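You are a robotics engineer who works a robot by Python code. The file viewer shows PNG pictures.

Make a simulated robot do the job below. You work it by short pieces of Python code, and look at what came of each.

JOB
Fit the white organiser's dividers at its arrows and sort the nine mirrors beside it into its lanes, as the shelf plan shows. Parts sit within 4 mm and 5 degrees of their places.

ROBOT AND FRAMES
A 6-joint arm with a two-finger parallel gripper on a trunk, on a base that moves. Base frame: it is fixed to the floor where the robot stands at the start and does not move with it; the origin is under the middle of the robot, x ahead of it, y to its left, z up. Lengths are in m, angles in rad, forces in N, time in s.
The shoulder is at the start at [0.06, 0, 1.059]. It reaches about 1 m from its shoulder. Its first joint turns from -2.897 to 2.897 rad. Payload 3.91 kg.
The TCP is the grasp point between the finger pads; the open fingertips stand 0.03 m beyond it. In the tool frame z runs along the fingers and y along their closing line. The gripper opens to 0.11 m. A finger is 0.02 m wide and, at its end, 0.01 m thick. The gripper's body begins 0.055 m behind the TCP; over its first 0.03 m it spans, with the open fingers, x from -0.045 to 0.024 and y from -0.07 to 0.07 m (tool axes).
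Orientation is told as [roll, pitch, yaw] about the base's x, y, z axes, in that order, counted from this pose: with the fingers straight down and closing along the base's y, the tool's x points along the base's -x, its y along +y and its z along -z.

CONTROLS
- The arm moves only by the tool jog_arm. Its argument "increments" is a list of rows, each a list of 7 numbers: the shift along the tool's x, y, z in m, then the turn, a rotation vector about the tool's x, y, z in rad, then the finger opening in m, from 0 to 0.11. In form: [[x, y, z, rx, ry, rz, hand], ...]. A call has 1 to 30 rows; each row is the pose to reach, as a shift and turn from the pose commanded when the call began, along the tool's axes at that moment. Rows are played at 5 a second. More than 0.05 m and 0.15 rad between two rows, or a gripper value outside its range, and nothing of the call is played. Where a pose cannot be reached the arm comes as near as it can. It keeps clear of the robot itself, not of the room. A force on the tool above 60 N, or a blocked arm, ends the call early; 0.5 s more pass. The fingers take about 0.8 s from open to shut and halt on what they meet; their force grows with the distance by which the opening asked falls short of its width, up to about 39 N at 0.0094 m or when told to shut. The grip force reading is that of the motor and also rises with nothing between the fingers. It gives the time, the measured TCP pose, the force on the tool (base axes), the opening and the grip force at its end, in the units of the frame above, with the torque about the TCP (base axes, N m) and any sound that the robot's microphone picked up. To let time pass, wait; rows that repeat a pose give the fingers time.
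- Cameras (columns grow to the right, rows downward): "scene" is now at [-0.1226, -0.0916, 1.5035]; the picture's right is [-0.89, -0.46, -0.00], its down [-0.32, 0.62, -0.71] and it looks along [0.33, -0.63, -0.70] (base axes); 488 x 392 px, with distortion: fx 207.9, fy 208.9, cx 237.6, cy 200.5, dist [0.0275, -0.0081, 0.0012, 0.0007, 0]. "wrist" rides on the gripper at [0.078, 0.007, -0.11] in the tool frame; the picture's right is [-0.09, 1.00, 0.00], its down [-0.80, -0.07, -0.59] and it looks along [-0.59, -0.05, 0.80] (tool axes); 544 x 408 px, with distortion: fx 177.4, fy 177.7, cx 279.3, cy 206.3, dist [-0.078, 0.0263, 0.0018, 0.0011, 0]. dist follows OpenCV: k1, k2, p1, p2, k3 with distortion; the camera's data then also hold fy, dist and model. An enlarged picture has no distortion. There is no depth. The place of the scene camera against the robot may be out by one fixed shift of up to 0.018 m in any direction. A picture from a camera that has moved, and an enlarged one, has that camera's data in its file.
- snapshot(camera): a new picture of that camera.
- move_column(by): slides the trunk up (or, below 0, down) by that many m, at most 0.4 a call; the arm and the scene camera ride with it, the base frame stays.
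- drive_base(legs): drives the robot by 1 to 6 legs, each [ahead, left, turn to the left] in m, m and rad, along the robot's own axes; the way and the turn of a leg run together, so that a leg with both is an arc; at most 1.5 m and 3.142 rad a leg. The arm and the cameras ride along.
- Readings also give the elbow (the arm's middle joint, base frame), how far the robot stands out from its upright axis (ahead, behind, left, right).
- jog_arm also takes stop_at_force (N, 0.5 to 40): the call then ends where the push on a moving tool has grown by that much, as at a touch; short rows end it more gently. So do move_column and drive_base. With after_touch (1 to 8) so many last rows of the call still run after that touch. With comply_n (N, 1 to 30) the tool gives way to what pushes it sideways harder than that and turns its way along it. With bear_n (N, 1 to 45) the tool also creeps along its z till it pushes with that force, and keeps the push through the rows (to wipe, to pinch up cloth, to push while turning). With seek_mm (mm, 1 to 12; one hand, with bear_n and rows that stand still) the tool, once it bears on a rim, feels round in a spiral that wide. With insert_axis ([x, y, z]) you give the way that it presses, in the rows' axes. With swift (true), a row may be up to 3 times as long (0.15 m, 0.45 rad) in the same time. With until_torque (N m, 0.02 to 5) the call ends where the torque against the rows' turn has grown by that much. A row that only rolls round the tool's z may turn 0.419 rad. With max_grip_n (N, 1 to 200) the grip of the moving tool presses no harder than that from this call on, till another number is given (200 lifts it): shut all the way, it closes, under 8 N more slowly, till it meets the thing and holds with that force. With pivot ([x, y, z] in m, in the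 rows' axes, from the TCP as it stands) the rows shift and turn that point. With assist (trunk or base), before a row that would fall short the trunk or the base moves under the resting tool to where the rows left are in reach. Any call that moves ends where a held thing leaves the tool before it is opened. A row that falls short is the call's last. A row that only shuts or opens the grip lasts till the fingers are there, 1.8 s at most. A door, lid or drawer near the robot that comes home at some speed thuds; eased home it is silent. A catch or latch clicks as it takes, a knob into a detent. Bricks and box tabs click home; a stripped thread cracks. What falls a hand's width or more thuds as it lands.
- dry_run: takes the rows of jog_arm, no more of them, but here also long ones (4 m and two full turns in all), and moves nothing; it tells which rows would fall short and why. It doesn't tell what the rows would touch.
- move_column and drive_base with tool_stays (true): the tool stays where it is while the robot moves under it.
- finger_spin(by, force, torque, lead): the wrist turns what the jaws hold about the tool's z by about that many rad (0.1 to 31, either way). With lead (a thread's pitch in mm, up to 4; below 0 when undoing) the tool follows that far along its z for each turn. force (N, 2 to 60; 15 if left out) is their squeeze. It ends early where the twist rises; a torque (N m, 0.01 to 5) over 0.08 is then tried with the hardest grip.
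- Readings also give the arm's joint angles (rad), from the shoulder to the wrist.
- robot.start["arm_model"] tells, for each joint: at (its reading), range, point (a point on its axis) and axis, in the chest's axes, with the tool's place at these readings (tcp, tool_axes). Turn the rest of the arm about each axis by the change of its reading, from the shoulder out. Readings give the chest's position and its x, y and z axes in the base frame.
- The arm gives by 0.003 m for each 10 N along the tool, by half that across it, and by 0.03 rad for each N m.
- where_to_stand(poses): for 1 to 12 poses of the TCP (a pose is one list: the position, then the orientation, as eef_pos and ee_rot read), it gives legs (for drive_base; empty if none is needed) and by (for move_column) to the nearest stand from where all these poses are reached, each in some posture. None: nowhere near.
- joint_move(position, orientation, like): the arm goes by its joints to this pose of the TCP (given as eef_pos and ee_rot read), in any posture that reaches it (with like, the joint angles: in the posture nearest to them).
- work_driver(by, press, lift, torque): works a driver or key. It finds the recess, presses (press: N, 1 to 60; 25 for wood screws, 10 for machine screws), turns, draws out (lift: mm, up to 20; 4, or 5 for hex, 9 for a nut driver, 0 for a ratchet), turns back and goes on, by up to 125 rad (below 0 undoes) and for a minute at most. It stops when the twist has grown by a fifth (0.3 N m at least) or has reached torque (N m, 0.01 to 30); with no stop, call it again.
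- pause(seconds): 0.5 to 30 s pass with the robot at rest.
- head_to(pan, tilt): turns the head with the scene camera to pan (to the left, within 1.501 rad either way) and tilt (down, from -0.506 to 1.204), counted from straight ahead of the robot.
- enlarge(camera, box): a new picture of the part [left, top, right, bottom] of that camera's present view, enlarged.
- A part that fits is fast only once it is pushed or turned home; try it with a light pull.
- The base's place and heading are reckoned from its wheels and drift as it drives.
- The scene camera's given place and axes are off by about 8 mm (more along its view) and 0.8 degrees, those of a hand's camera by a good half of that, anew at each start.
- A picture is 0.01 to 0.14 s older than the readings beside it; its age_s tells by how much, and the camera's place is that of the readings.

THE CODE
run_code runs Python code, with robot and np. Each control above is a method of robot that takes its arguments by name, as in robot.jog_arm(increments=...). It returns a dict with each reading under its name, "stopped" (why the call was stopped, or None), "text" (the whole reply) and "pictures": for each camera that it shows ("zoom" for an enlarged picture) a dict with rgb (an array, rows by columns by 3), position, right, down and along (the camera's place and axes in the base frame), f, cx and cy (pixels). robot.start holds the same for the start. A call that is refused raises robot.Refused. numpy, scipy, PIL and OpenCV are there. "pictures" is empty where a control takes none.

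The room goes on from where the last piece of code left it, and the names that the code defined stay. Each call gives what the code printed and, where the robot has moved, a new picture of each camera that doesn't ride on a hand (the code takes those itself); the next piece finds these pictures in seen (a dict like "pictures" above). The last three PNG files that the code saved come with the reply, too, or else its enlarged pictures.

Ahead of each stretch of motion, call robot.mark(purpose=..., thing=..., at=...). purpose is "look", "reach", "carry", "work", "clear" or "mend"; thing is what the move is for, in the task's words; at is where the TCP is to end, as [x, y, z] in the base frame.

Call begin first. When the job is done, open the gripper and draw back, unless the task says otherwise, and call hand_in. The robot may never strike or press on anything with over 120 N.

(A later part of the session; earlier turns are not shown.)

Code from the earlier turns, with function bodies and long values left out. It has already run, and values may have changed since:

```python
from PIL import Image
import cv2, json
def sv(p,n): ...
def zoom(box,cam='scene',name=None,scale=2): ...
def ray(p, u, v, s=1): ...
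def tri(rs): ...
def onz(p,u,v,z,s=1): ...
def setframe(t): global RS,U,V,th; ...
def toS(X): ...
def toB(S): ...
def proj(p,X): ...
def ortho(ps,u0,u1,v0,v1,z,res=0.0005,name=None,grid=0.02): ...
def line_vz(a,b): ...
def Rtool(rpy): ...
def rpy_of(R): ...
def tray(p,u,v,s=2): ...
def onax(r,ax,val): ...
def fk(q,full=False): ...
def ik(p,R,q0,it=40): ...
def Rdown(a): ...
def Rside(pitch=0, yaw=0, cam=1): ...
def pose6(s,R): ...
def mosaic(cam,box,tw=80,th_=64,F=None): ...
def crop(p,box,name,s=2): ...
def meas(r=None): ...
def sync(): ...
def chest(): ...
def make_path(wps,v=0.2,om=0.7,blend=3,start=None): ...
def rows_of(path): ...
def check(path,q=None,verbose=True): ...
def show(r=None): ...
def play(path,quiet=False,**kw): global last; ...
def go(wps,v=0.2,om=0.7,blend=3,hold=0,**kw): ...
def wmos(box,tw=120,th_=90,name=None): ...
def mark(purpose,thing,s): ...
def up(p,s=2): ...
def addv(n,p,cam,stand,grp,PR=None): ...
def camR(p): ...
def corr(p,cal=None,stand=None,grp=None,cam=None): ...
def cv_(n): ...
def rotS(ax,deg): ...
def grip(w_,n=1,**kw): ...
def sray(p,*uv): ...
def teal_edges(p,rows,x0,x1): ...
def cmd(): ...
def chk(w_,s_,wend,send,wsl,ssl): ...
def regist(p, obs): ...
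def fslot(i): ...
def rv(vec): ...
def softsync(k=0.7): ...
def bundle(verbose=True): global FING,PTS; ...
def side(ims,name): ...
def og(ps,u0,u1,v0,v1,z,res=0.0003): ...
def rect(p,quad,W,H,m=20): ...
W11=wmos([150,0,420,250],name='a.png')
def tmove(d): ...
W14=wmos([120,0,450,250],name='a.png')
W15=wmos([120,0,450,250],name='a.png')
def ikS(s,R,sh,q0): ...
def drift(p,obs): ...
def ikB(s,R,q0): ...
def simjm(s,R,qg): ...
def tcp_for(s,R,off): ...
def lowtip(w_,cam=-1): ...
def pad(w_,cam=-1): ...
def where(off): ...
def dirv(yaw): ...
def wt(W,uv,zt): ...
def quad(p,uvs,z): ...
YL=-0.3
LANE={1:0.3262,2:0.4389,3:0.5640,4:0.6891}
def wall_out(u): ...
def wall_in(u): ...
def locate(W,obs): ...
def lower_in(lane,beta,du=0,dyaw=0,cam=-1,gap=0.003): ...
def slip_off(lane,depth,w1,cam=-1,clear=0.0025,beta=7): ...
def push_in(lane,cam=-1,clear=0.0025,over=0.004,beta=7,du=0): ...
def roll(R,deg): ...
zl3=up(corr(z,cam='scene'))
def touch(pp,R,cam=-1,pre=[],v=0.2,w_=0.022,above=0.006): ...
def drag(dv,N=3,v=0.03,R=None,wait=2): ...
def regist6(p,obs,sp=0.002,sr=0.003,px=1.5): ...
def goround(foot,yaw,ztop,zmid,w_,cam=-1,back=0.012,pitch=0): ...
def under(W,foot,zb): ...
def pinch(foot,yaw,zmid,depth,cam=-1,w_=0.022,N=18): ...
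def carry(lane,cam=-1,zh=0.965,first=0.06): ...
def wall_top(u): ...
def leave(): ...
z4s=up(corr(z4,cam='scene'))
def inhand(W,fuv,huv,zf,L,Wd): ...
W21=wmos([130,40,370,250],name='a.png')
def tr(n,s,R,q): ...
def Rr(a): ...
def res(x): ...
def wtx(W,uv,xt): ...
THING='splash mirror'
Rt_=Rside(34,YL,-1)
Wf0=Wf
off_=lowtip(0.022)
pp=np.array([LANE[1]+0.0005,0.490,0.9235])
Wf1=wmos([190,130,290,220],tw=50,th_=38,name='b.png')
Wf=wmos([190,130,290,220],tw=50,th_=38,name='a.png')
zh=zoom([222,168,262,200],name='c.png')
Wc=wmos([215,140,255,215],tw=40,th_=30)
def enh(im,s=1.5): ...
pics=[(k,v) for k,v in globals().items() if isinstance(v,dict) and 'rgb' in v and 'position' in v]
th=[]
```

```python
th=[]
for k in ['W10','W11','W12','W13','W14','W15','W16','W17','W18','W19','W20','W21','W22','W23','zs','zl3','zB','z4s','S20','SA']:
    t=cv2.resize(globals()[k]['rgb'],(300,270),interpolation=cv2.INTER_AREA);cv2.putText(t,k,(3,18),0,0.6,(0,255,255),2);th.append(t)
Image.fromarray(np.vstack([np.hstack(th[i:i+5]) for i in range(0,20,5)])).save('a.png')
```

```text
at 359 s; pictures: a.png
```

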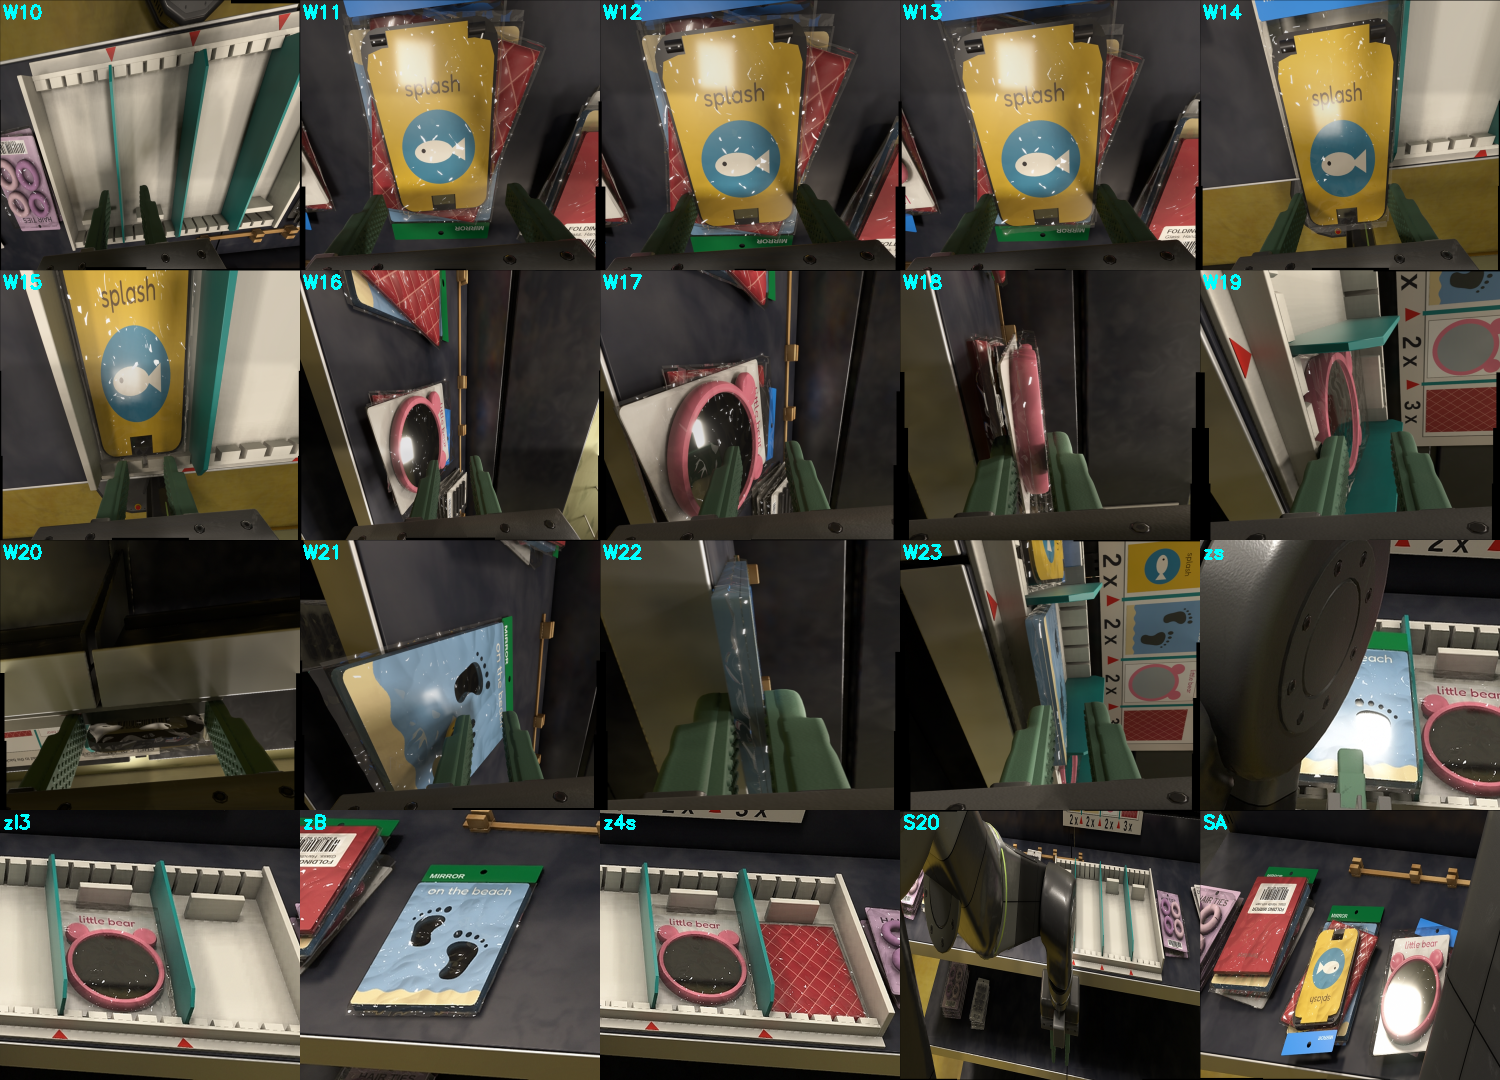

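```python
Image.fromarray(W11['rgb']).save('a.png');Image.fromarray(W15['rgb']).save('b.png');Image.fromarray(W14['rgb']).save('c.png')
```

```text
at 359 s; pictures: a.png, b.png, c.png
```

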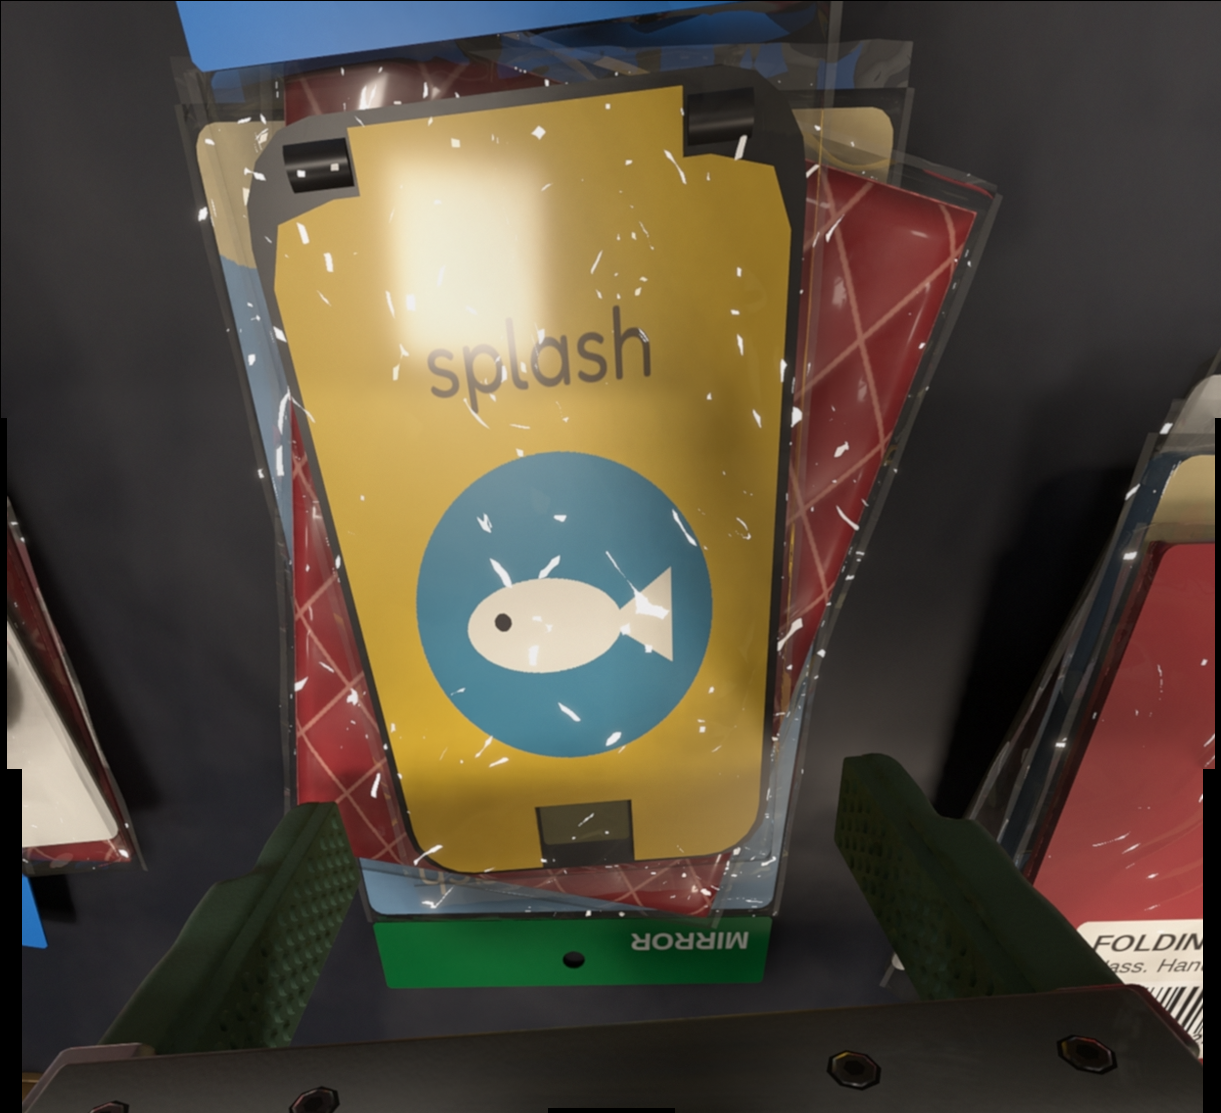

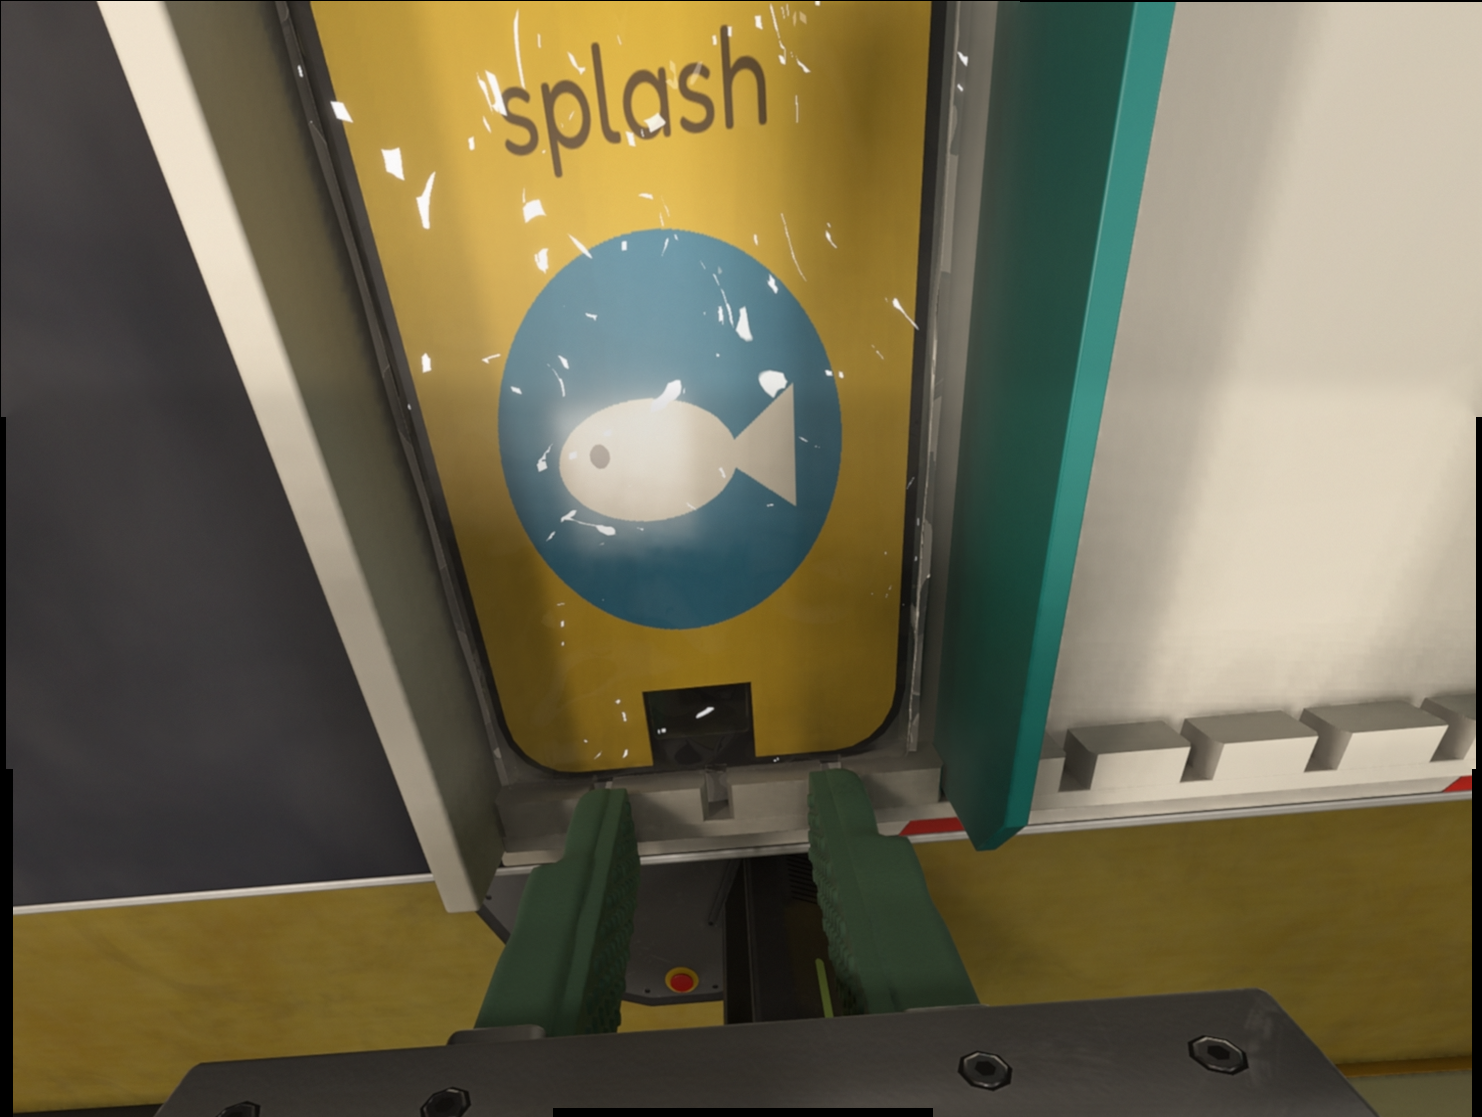

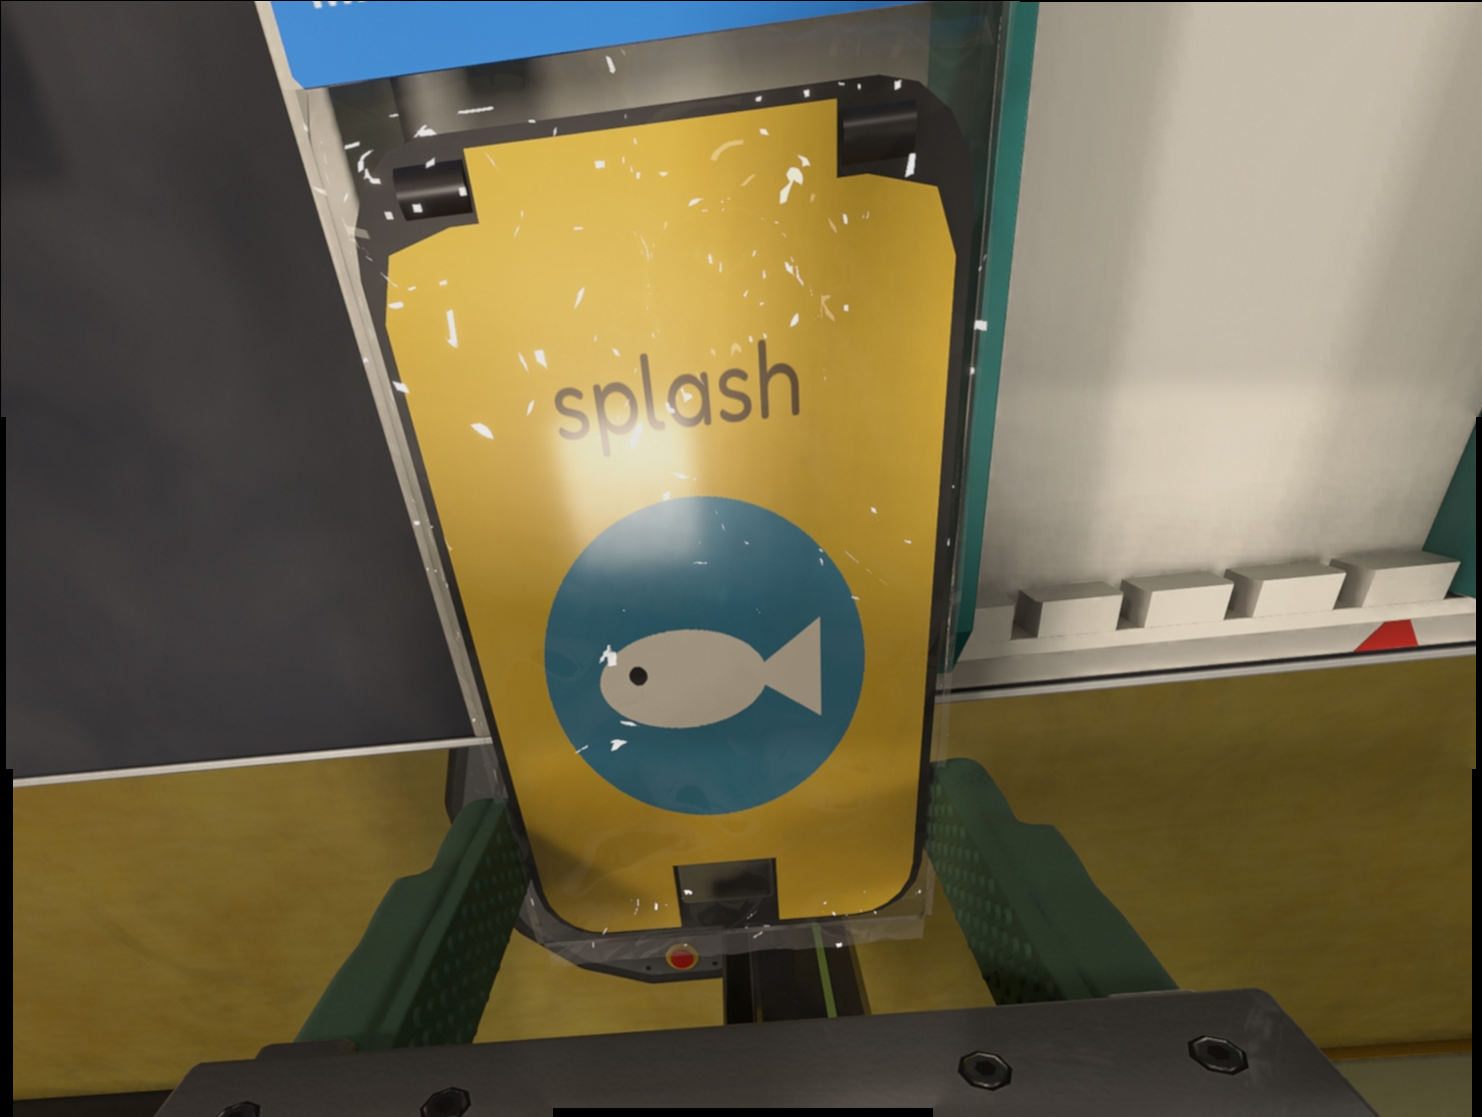

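```python
side([og(zl3,0.495,0.635,0.44,0.67,0.9045,res=0.00028),og(z4s,0.62,0.765,0.44,0.67,0.9085,res=0.00028)],'a.png')
Image.fromarray(z4s['rgb']).save('b.png')
Image.fromarray(W21['rgb']).save('c.png')
```

```text
at 359 s; pictures: a.png, b.png, c.png
```

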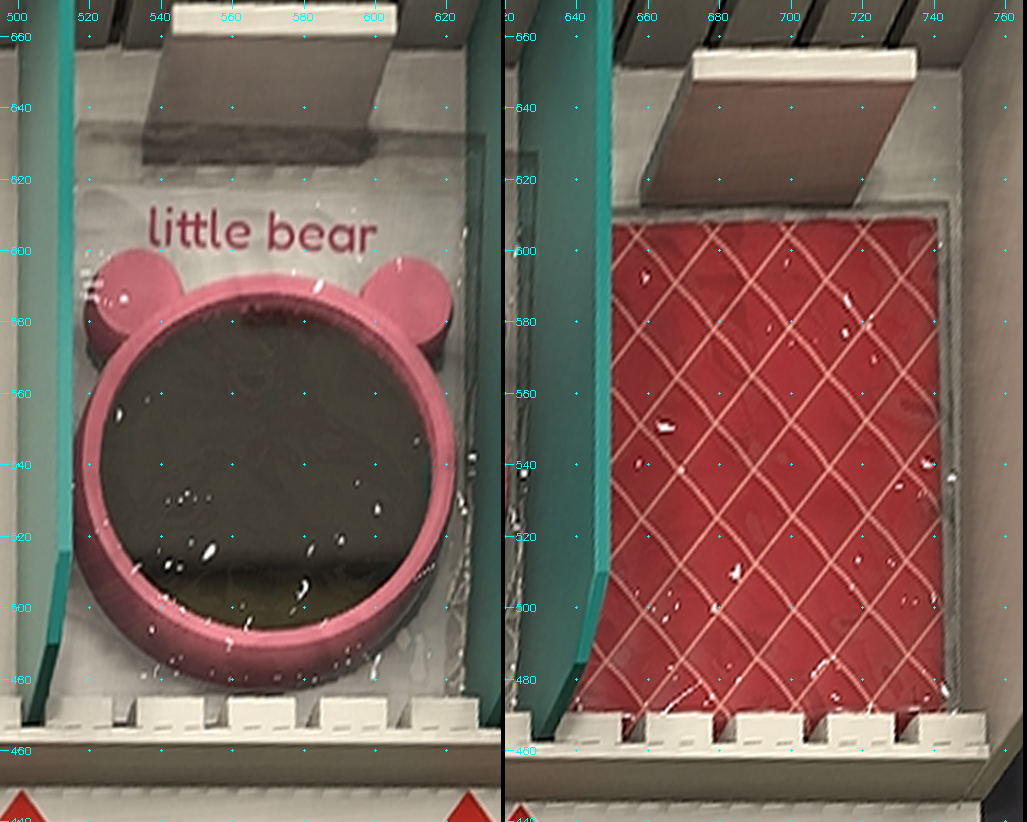

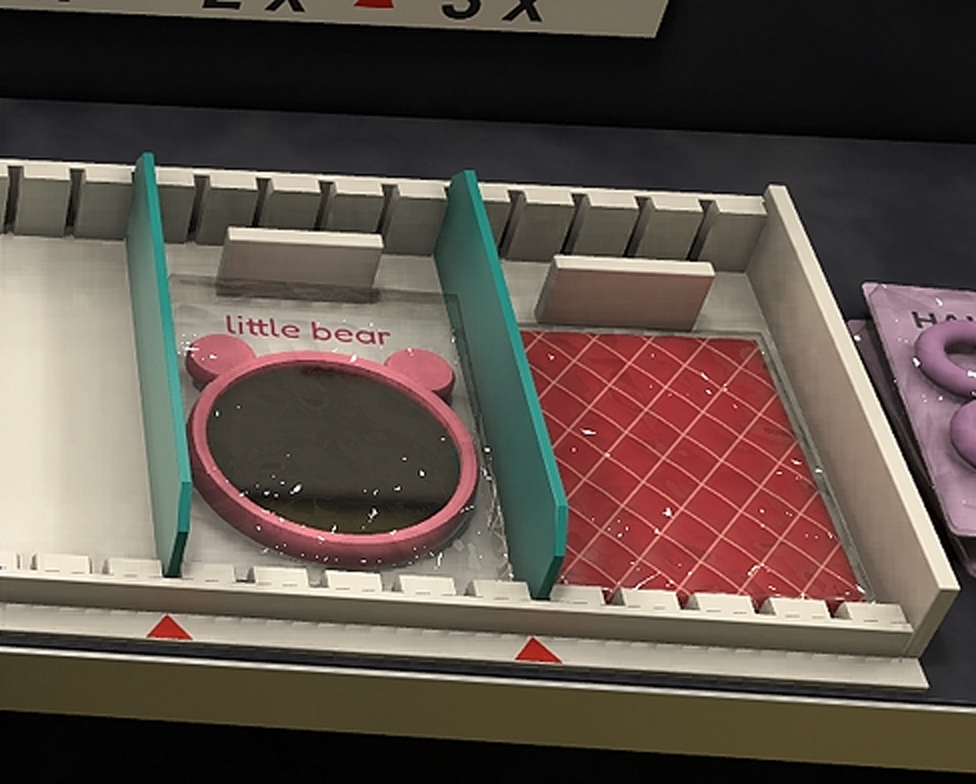

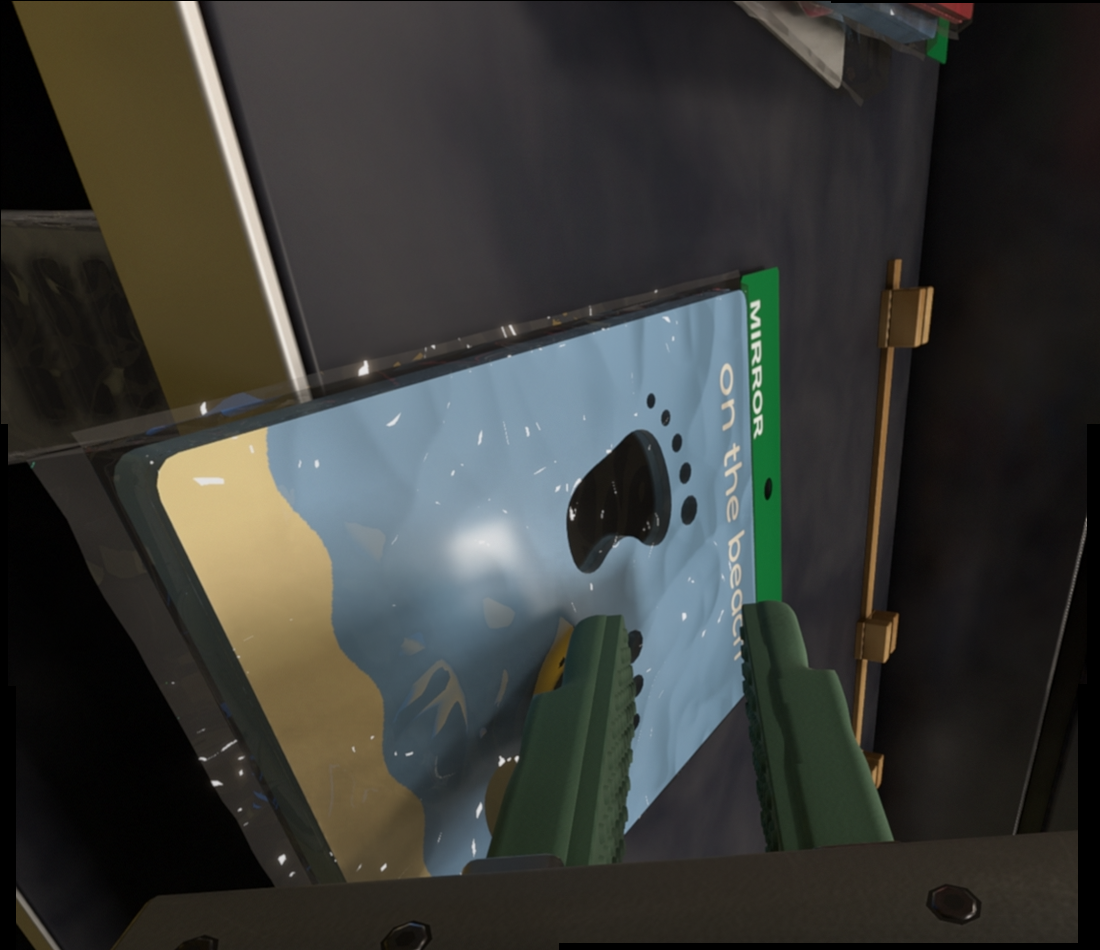

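```python
for nm,Wx,ribs,lat,eye in [('before back',Wf0,[(413,492),(542,722)],(699,546),None),('after back, finger lifted',Wf1,[(381,490),(444,712)],(581,581),(977,313)),('now',Wf,[(448,476),(507,690)],(628,565),(1004,305))]:
    w_=corr(Wx);R_=np.array([toS(onz(w_,*uv,0.9173)) for uv in ribs]).mean(0)
    print(nm,R_.round(4),'latch-rib',((toS(onz(w_,*lat,0.9203))-R_)*1000).round(1),'eye-rib',None if eye is None else ((toS(onz(w_,*eye,0.9203))-R_)*1000).round(1))
zz=up(corr(zh,cam='scene'))
for n,uv,z_ in [('up hdr BL',(273,236),0.9158),('up hdr BR',(754,259),0.9158),('low hdr BL',(247,301),0.9073),('stop TFL',(341,163),0.9325),('stop TFR',(670,177),0.9325),('floor back L',(262,201),0.9028),('floor back R',(762,224),0.9028)]:
    print(n,toS(onz(zz,*uv,z_)).round(4))
w_=corr(W14);print('splash 1 in hand',W14.get('P') is not None)
Wd=wmos([295,105,345,185],tw=45,th_=34,name='b.png')
```

```text
before back [0.3133 0.4614 0.9173] latch-rib [ 2.5 12.3  3. ] eye-rib None
after back, finger lifted [0.3133 0.4618 0.9173] latch-rib [ 4.1 13.5  3. ] eye-rib [ 3.1 70.   3. ]
now [0.3146 0.4619 0.9173] latch-rib [ 3.8 12.5  3. ] eye-rib [ 3.3 69.3  3. ]
up hdr BL [0.2848 0.6317 0.9158]
up hdr BR [0.3729 0.632  0.9158]
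low hdr BL [0.2807 0.6231 0.9073]
stop TFL [0.2974 0.6329 0.9325]
stop TFR [0.3569 0.6334 0.9325]
floor back L [0.2799 0.6582 0.9028]
floor back R [0.3742 0.6587 0.9028]
splash 1 in hand True
at 359 s; pictures: b.png
```

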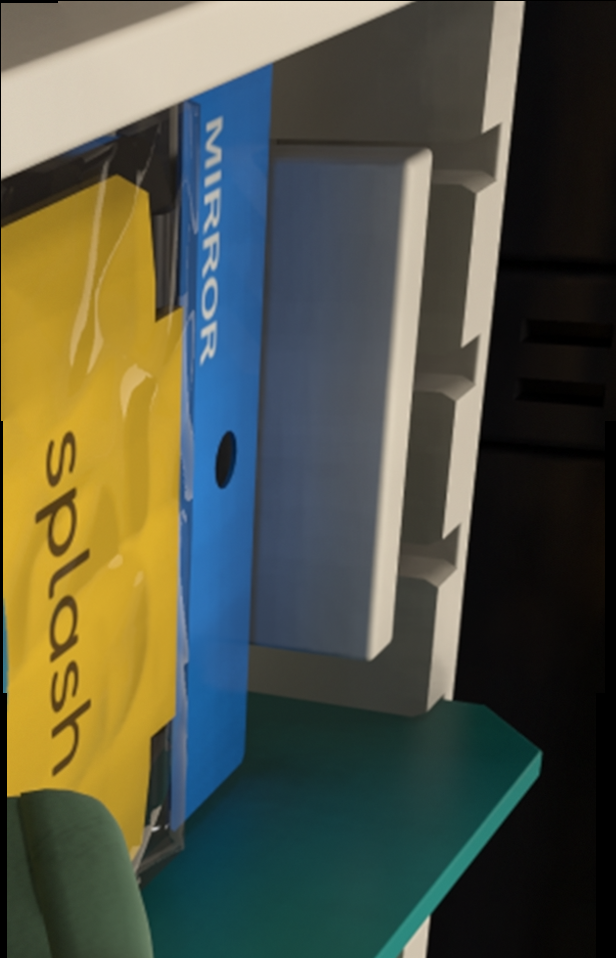

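```python
Wf2=Wf;zh2=zh
mark('mend',THING,cmd()+[-0.003,-0.006,0])
r=drag(np.array([-0.003,-0.006,0]),N=9,v=0.004,wait=3)
print(where(off_))
Wf=wmos([190,130,290,220],tw=50,th_=38,name='a.png')
zh=zoom([222,168,262,200],name='c.png')
```

```text
t 361.3 S [0.3228 0.4685 0.9558] err mm [ 1.3  3.8 -0.2] rot err [ 0.022 -0.005 -0.008] F [4.5 7.7 8.9] T [ 0.34 -0.1  -0.1 ] w 0.0208 g 0.0 stop None chz 1.058
[0.323  0.4808 0.9234]
at 361 s; pictures: scene, a.png, c.png
```

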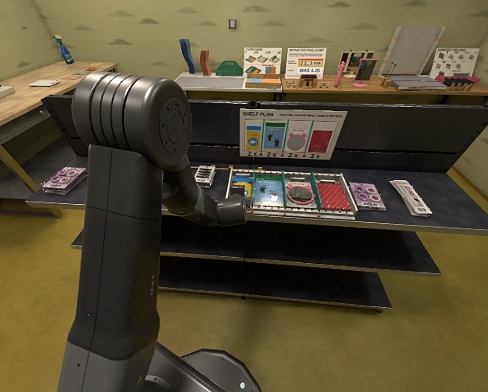

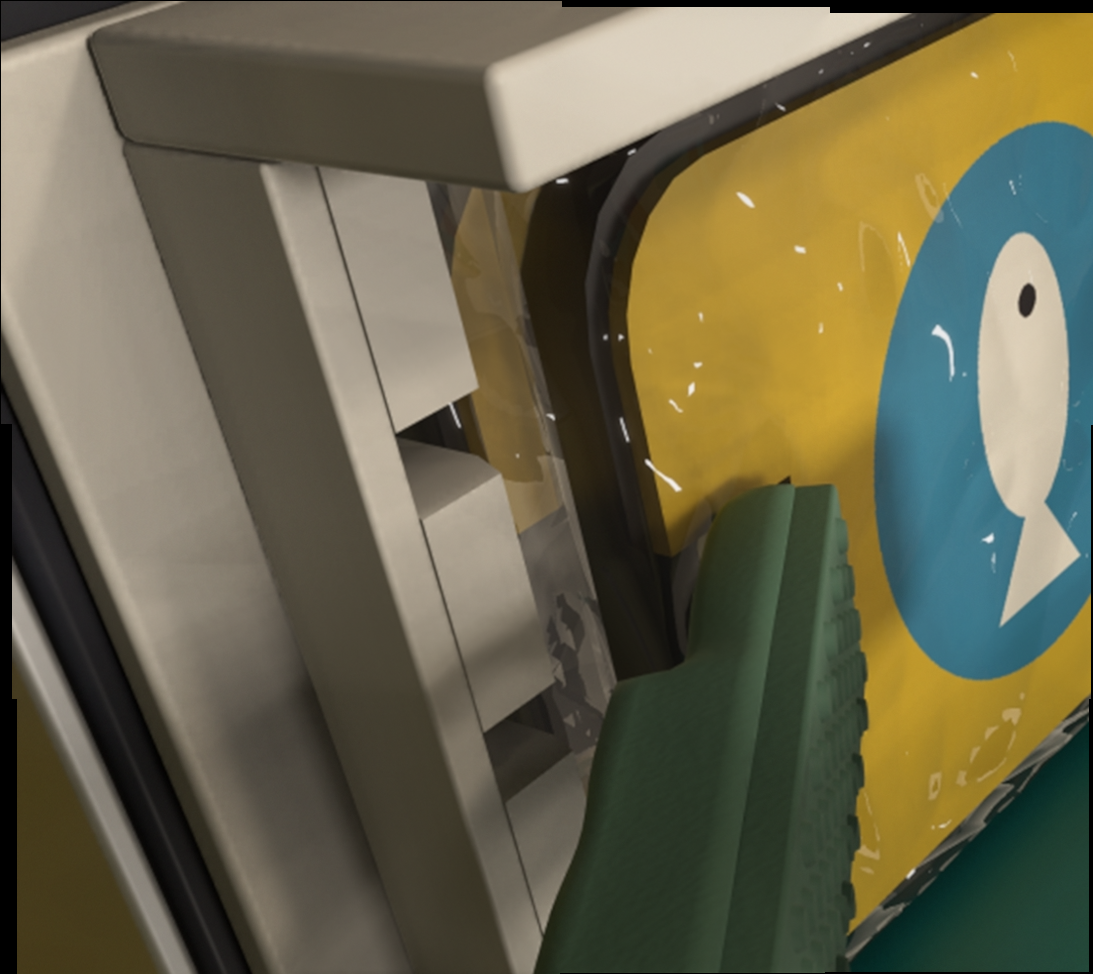

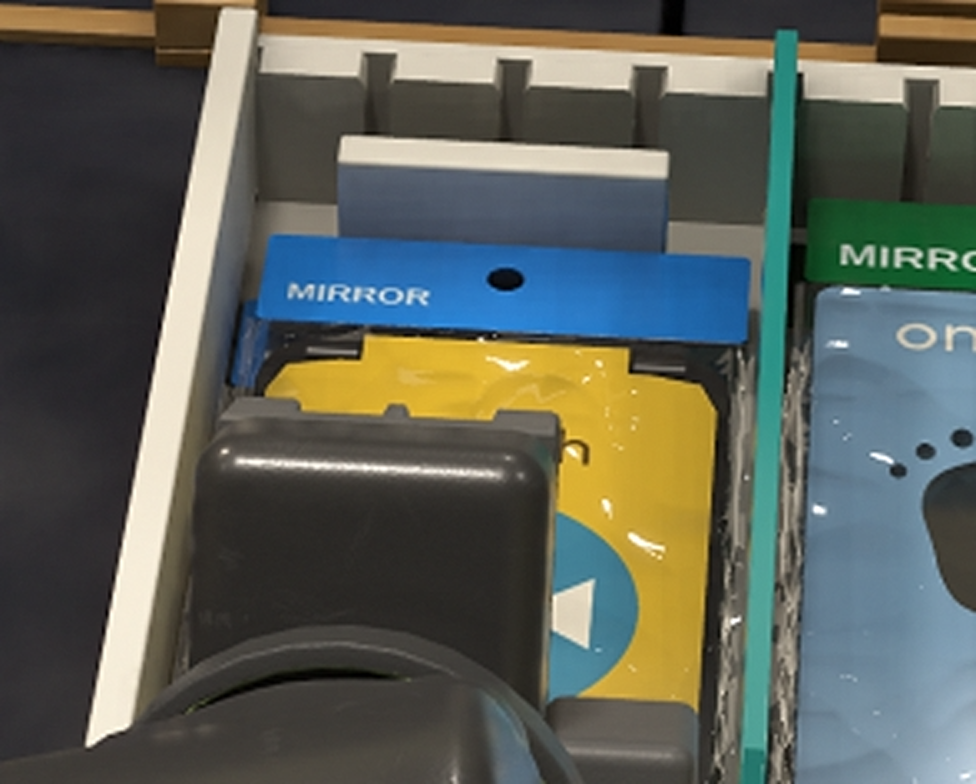

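```python
mark('mend',THING,cmd()+[-0.0022,0.0038,0])
r=drag(np.array([-0.0022,0.0038,0]),N=4,v=0.006,wait=0)
print(where(off_))
Wf=wmos([190,130,290,220],tw=50,th_=38,name='a.png')
zh=zoom([222,168,262,200],name='c.png')
```

```text
t 362.8 S [0.3203 0.4673 0.9562] err mm [ 1.  -1.2  0.9] rot err [ 0.006 -0.005 -0.006] F [ 1.3 -1.   4.8] T [-0.02 -0.07 -0.03] w 0.0215 g 0.0 stop None chz 1.058
[0.3205 0.4792 0.9236]
at 363 s; pictures: scene, a.png, c.png
```

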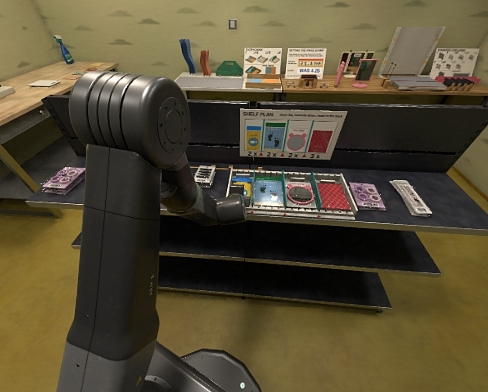

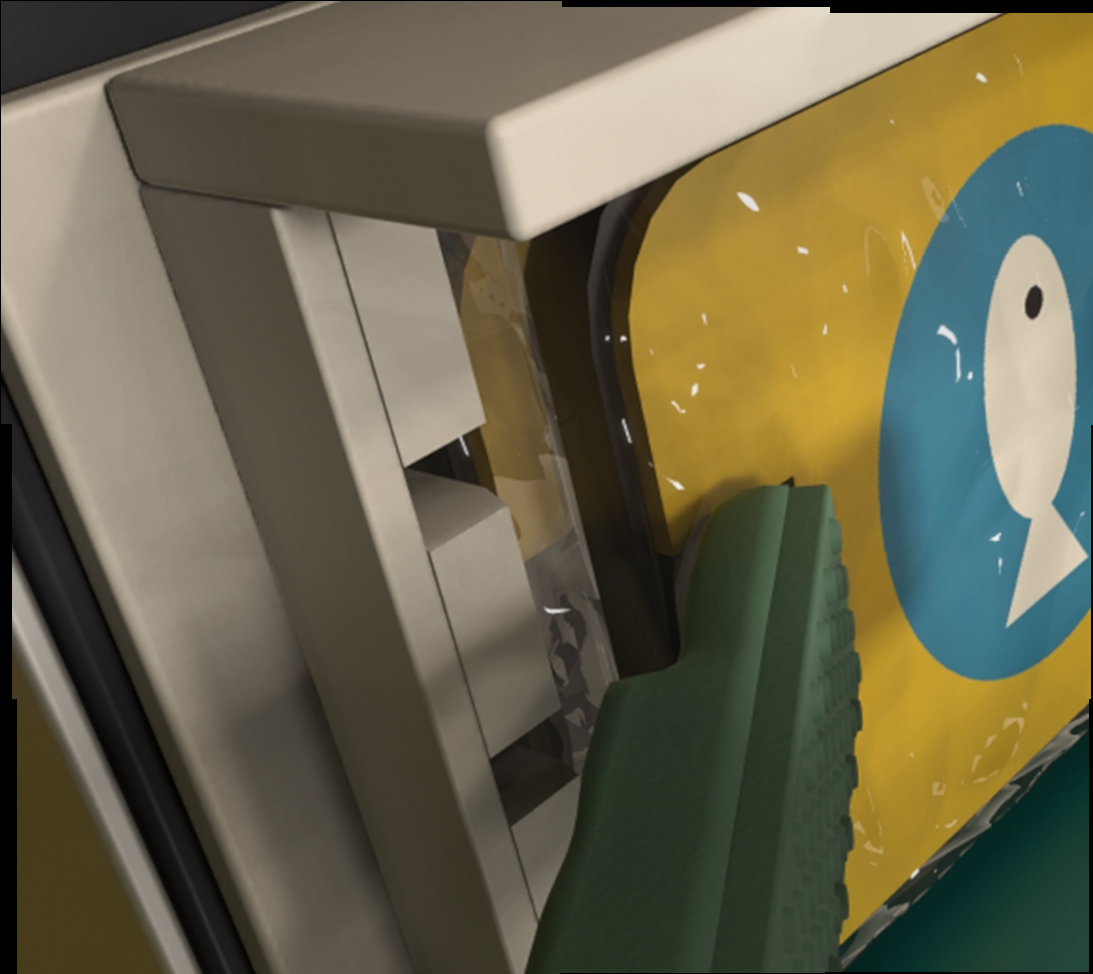

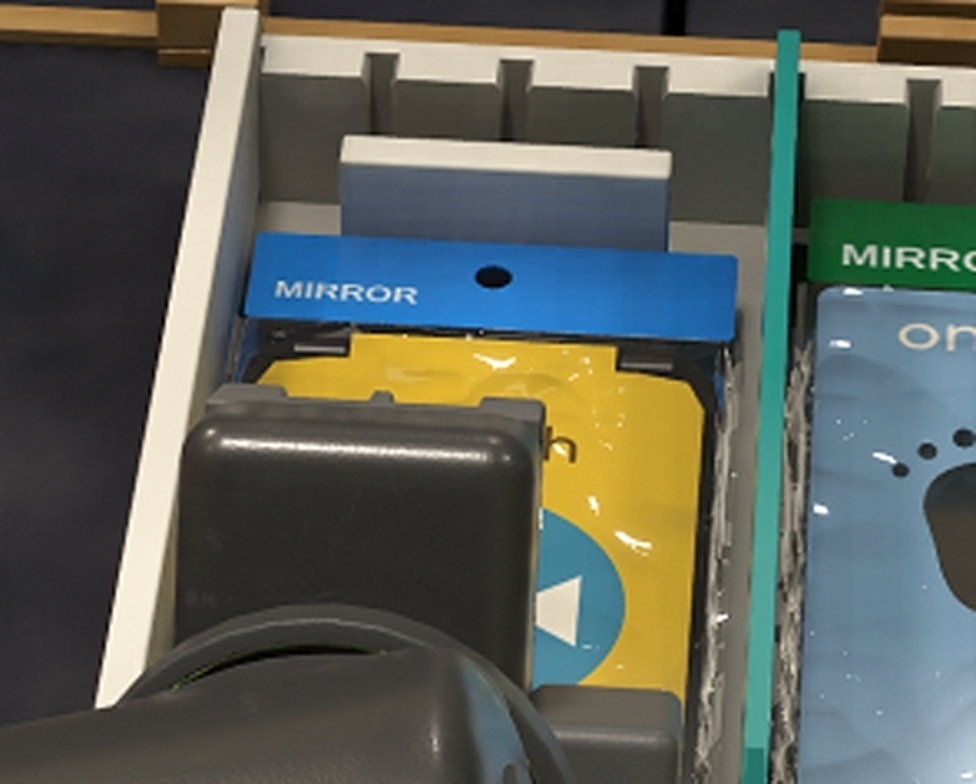

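```python
softsync(0.8)
Rh=Rside(36,YL,-1);pp=np.array([0.3255,0.6205,0.919])
mark('mend',THING,tcp_for(pp+[0,-0.006,0],Rh,off_))
path=make_path([(cmd()+[0,0,0.012],None,None,0.05),(tcp_for(pp+[0,-0.005,0.017],Rh,off_),Rh,None,0.11),(tcp_for(pp+[0,0,0.010],Rh,off_),Rh,None,0.03)],blend=2)
E,Q=check(path);assert E<0.002
T=tcp_for(pp,Rh,off_);print('lower pad edge',T+toS(Rh@np.array([0,-0.011,0.03])),'upper pad edge',T+toS(Rh@np.array([0,0.011,0.03])),'upper back',T+toS(Rh@np.array([0,0.021,0.03])),'body low',T+toS(Rh@np.array([0,-0.056,-0.055])))
t=robot.dry_run(increments=rows_of(path))['text'];assert 'every row' in t
r=play(path);print(where(off_))
Wa=wmos([150,100,350,250],tw=70,th_=52,name='a.png')
zh=zoom([215,160,275,208],name='c.png')
```

```text
rows 10 ik err 0.0001 max dq [0.01 0.03 0.   0.07 0.12 0.04 0.12] 
 qmin [ 1.37  0.8   0.    1.33 -0.91 -0.44  1.82] qmax [ 1.39  1.01  0.    1.76 -0.39 -0.2   2.35] qend [ 1.38  1.01  0.    1.33 -0.91 -0.2   2.35]
lower pad edge [0.3255 0.6277 0.9255] upper pad edge [0.3256 0.6406 0.9433] upper back [0.3256 0.6465 0.9514] body low [0.325  0.5325 0.9391]
t 365.1 S [0.3251 0.6118 0.9603] err mm [-0.4  1.9 -1.7] rot err [ 0.003  0.001 -0.003] F [-0.  -0.6  0.2] T [ 0.03  0.02 -0.01] w 0.0223 g 0.1 stop None chz 1.058
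[0.3251 0.6225 0.9273]
at 365 s; pictures: scene, a.png, c.png
```

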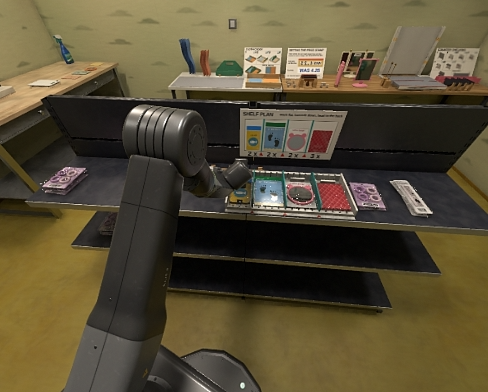

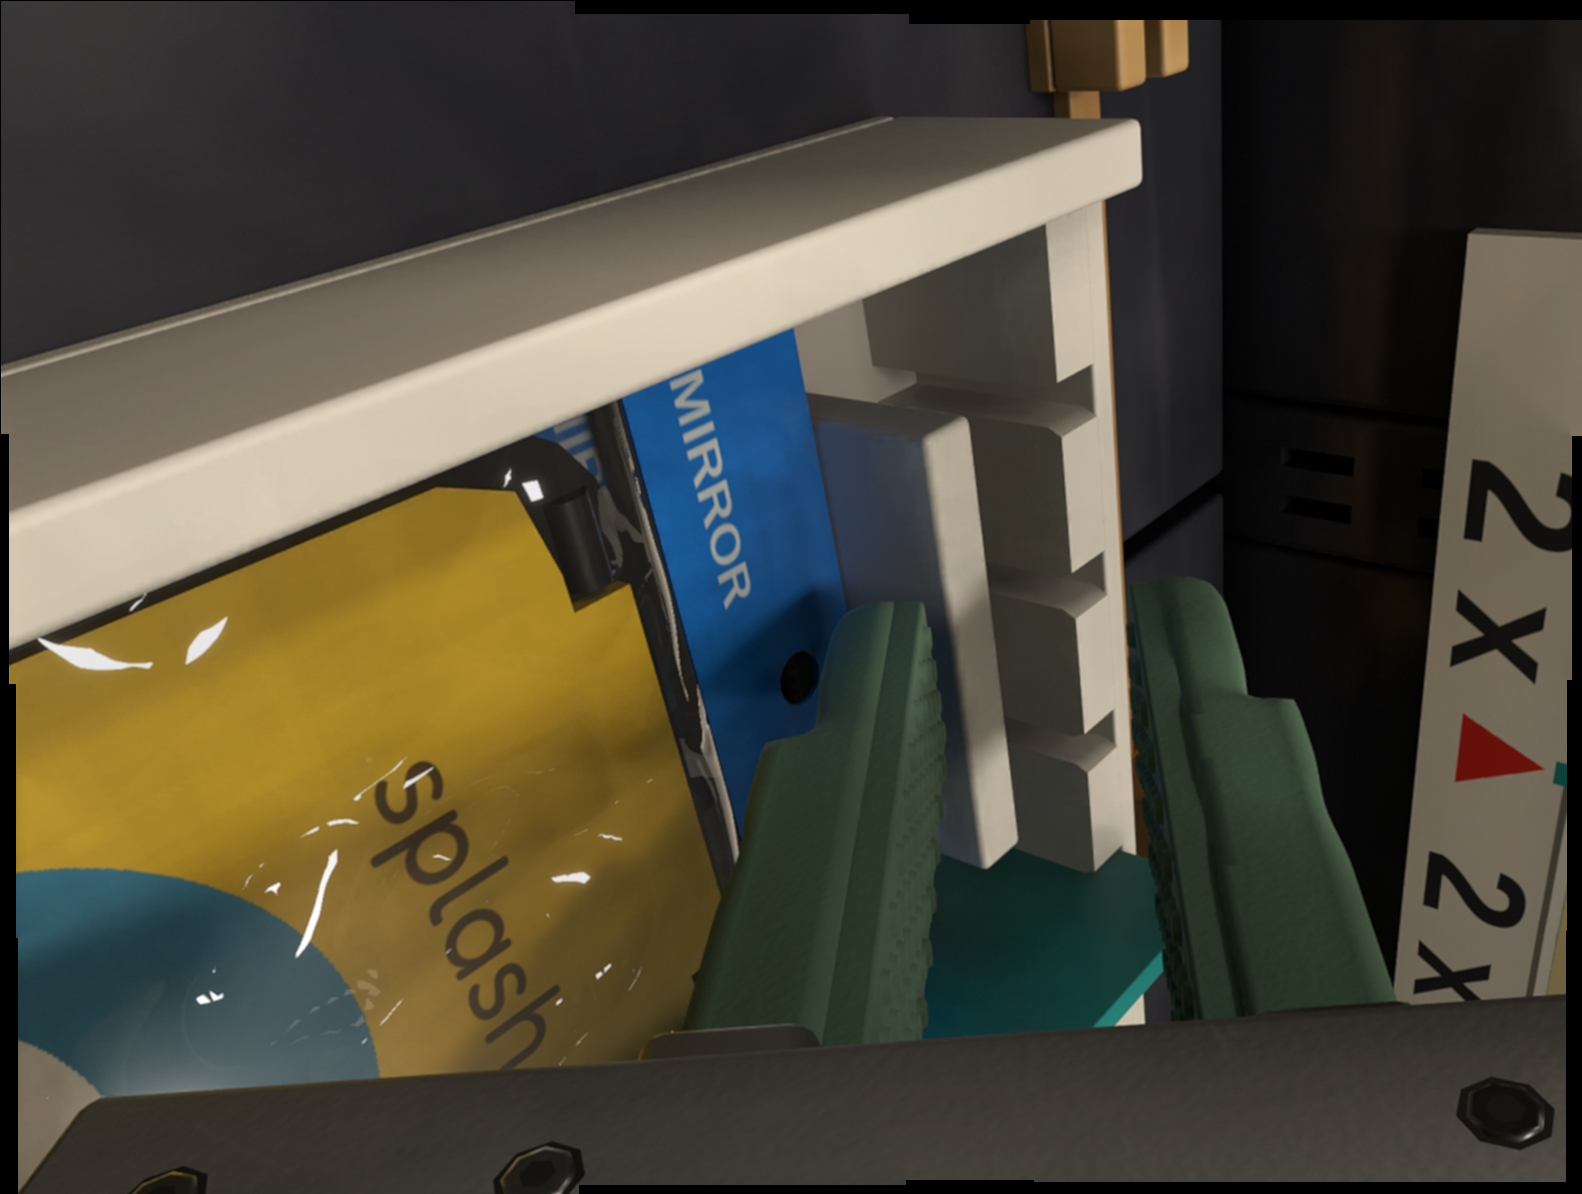

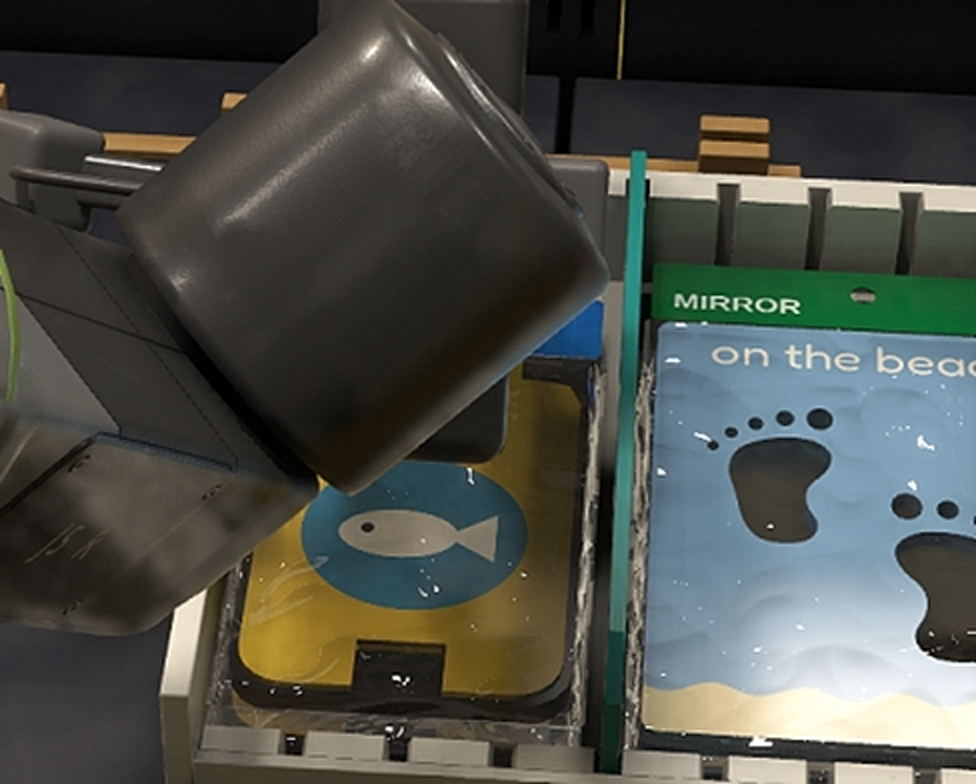

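```python
w_=corr(Wa);print('stop',toS(onz(w_,923,441,0.9325)).round(4),toS(onz(w_,985,868,0.9325)).round(4),'hole',toS(onz(w_,798,677,0.916)).round(4),'hdr back',toS(onz(w_,820,470,0.916)).round(4),'hdr front',toS(onz(w_,660,545,0.916)).round(4))
zh3=zh;softsync(0.8)
r=go([(tcp_for([0.3255,0.620,0.9255],Rh,off_),Rh,None),(tcp_for([0.3255,0.6195,0.9182],Rh,off_),Rh,None)],v=0.008,blend=1,stop_at_force=3.5)
print(where(off_))
Wa2=wmos([150,100,350,250],tw=70,th_=52,name='a.png')
zh=zoom([215,160,275,208],name='c.png')
```

```text
stop [0.2958 0.6306 0.9325] [0.3541 0.6309 0.9325] hole [0.3237 0.6204 0.916 ] hdr back [0.3014 0.6305 0.916 ] hdr front [0.3006 0.6059 0.916 ]
t 366.9 S [0.324  0.6085 0.9512] err mm [-1.5 -0.4 -0. ] rot err [-0.006 -0.003  0.001] F [0.  0.1 0.6] T [-0.02  0.01 -0.02] w 0.0223 g 0.1 stop None chz 1.058
[0.3241 0.6189 0.9181]
at 367 s; pictures: scene, a.png, c.png
```

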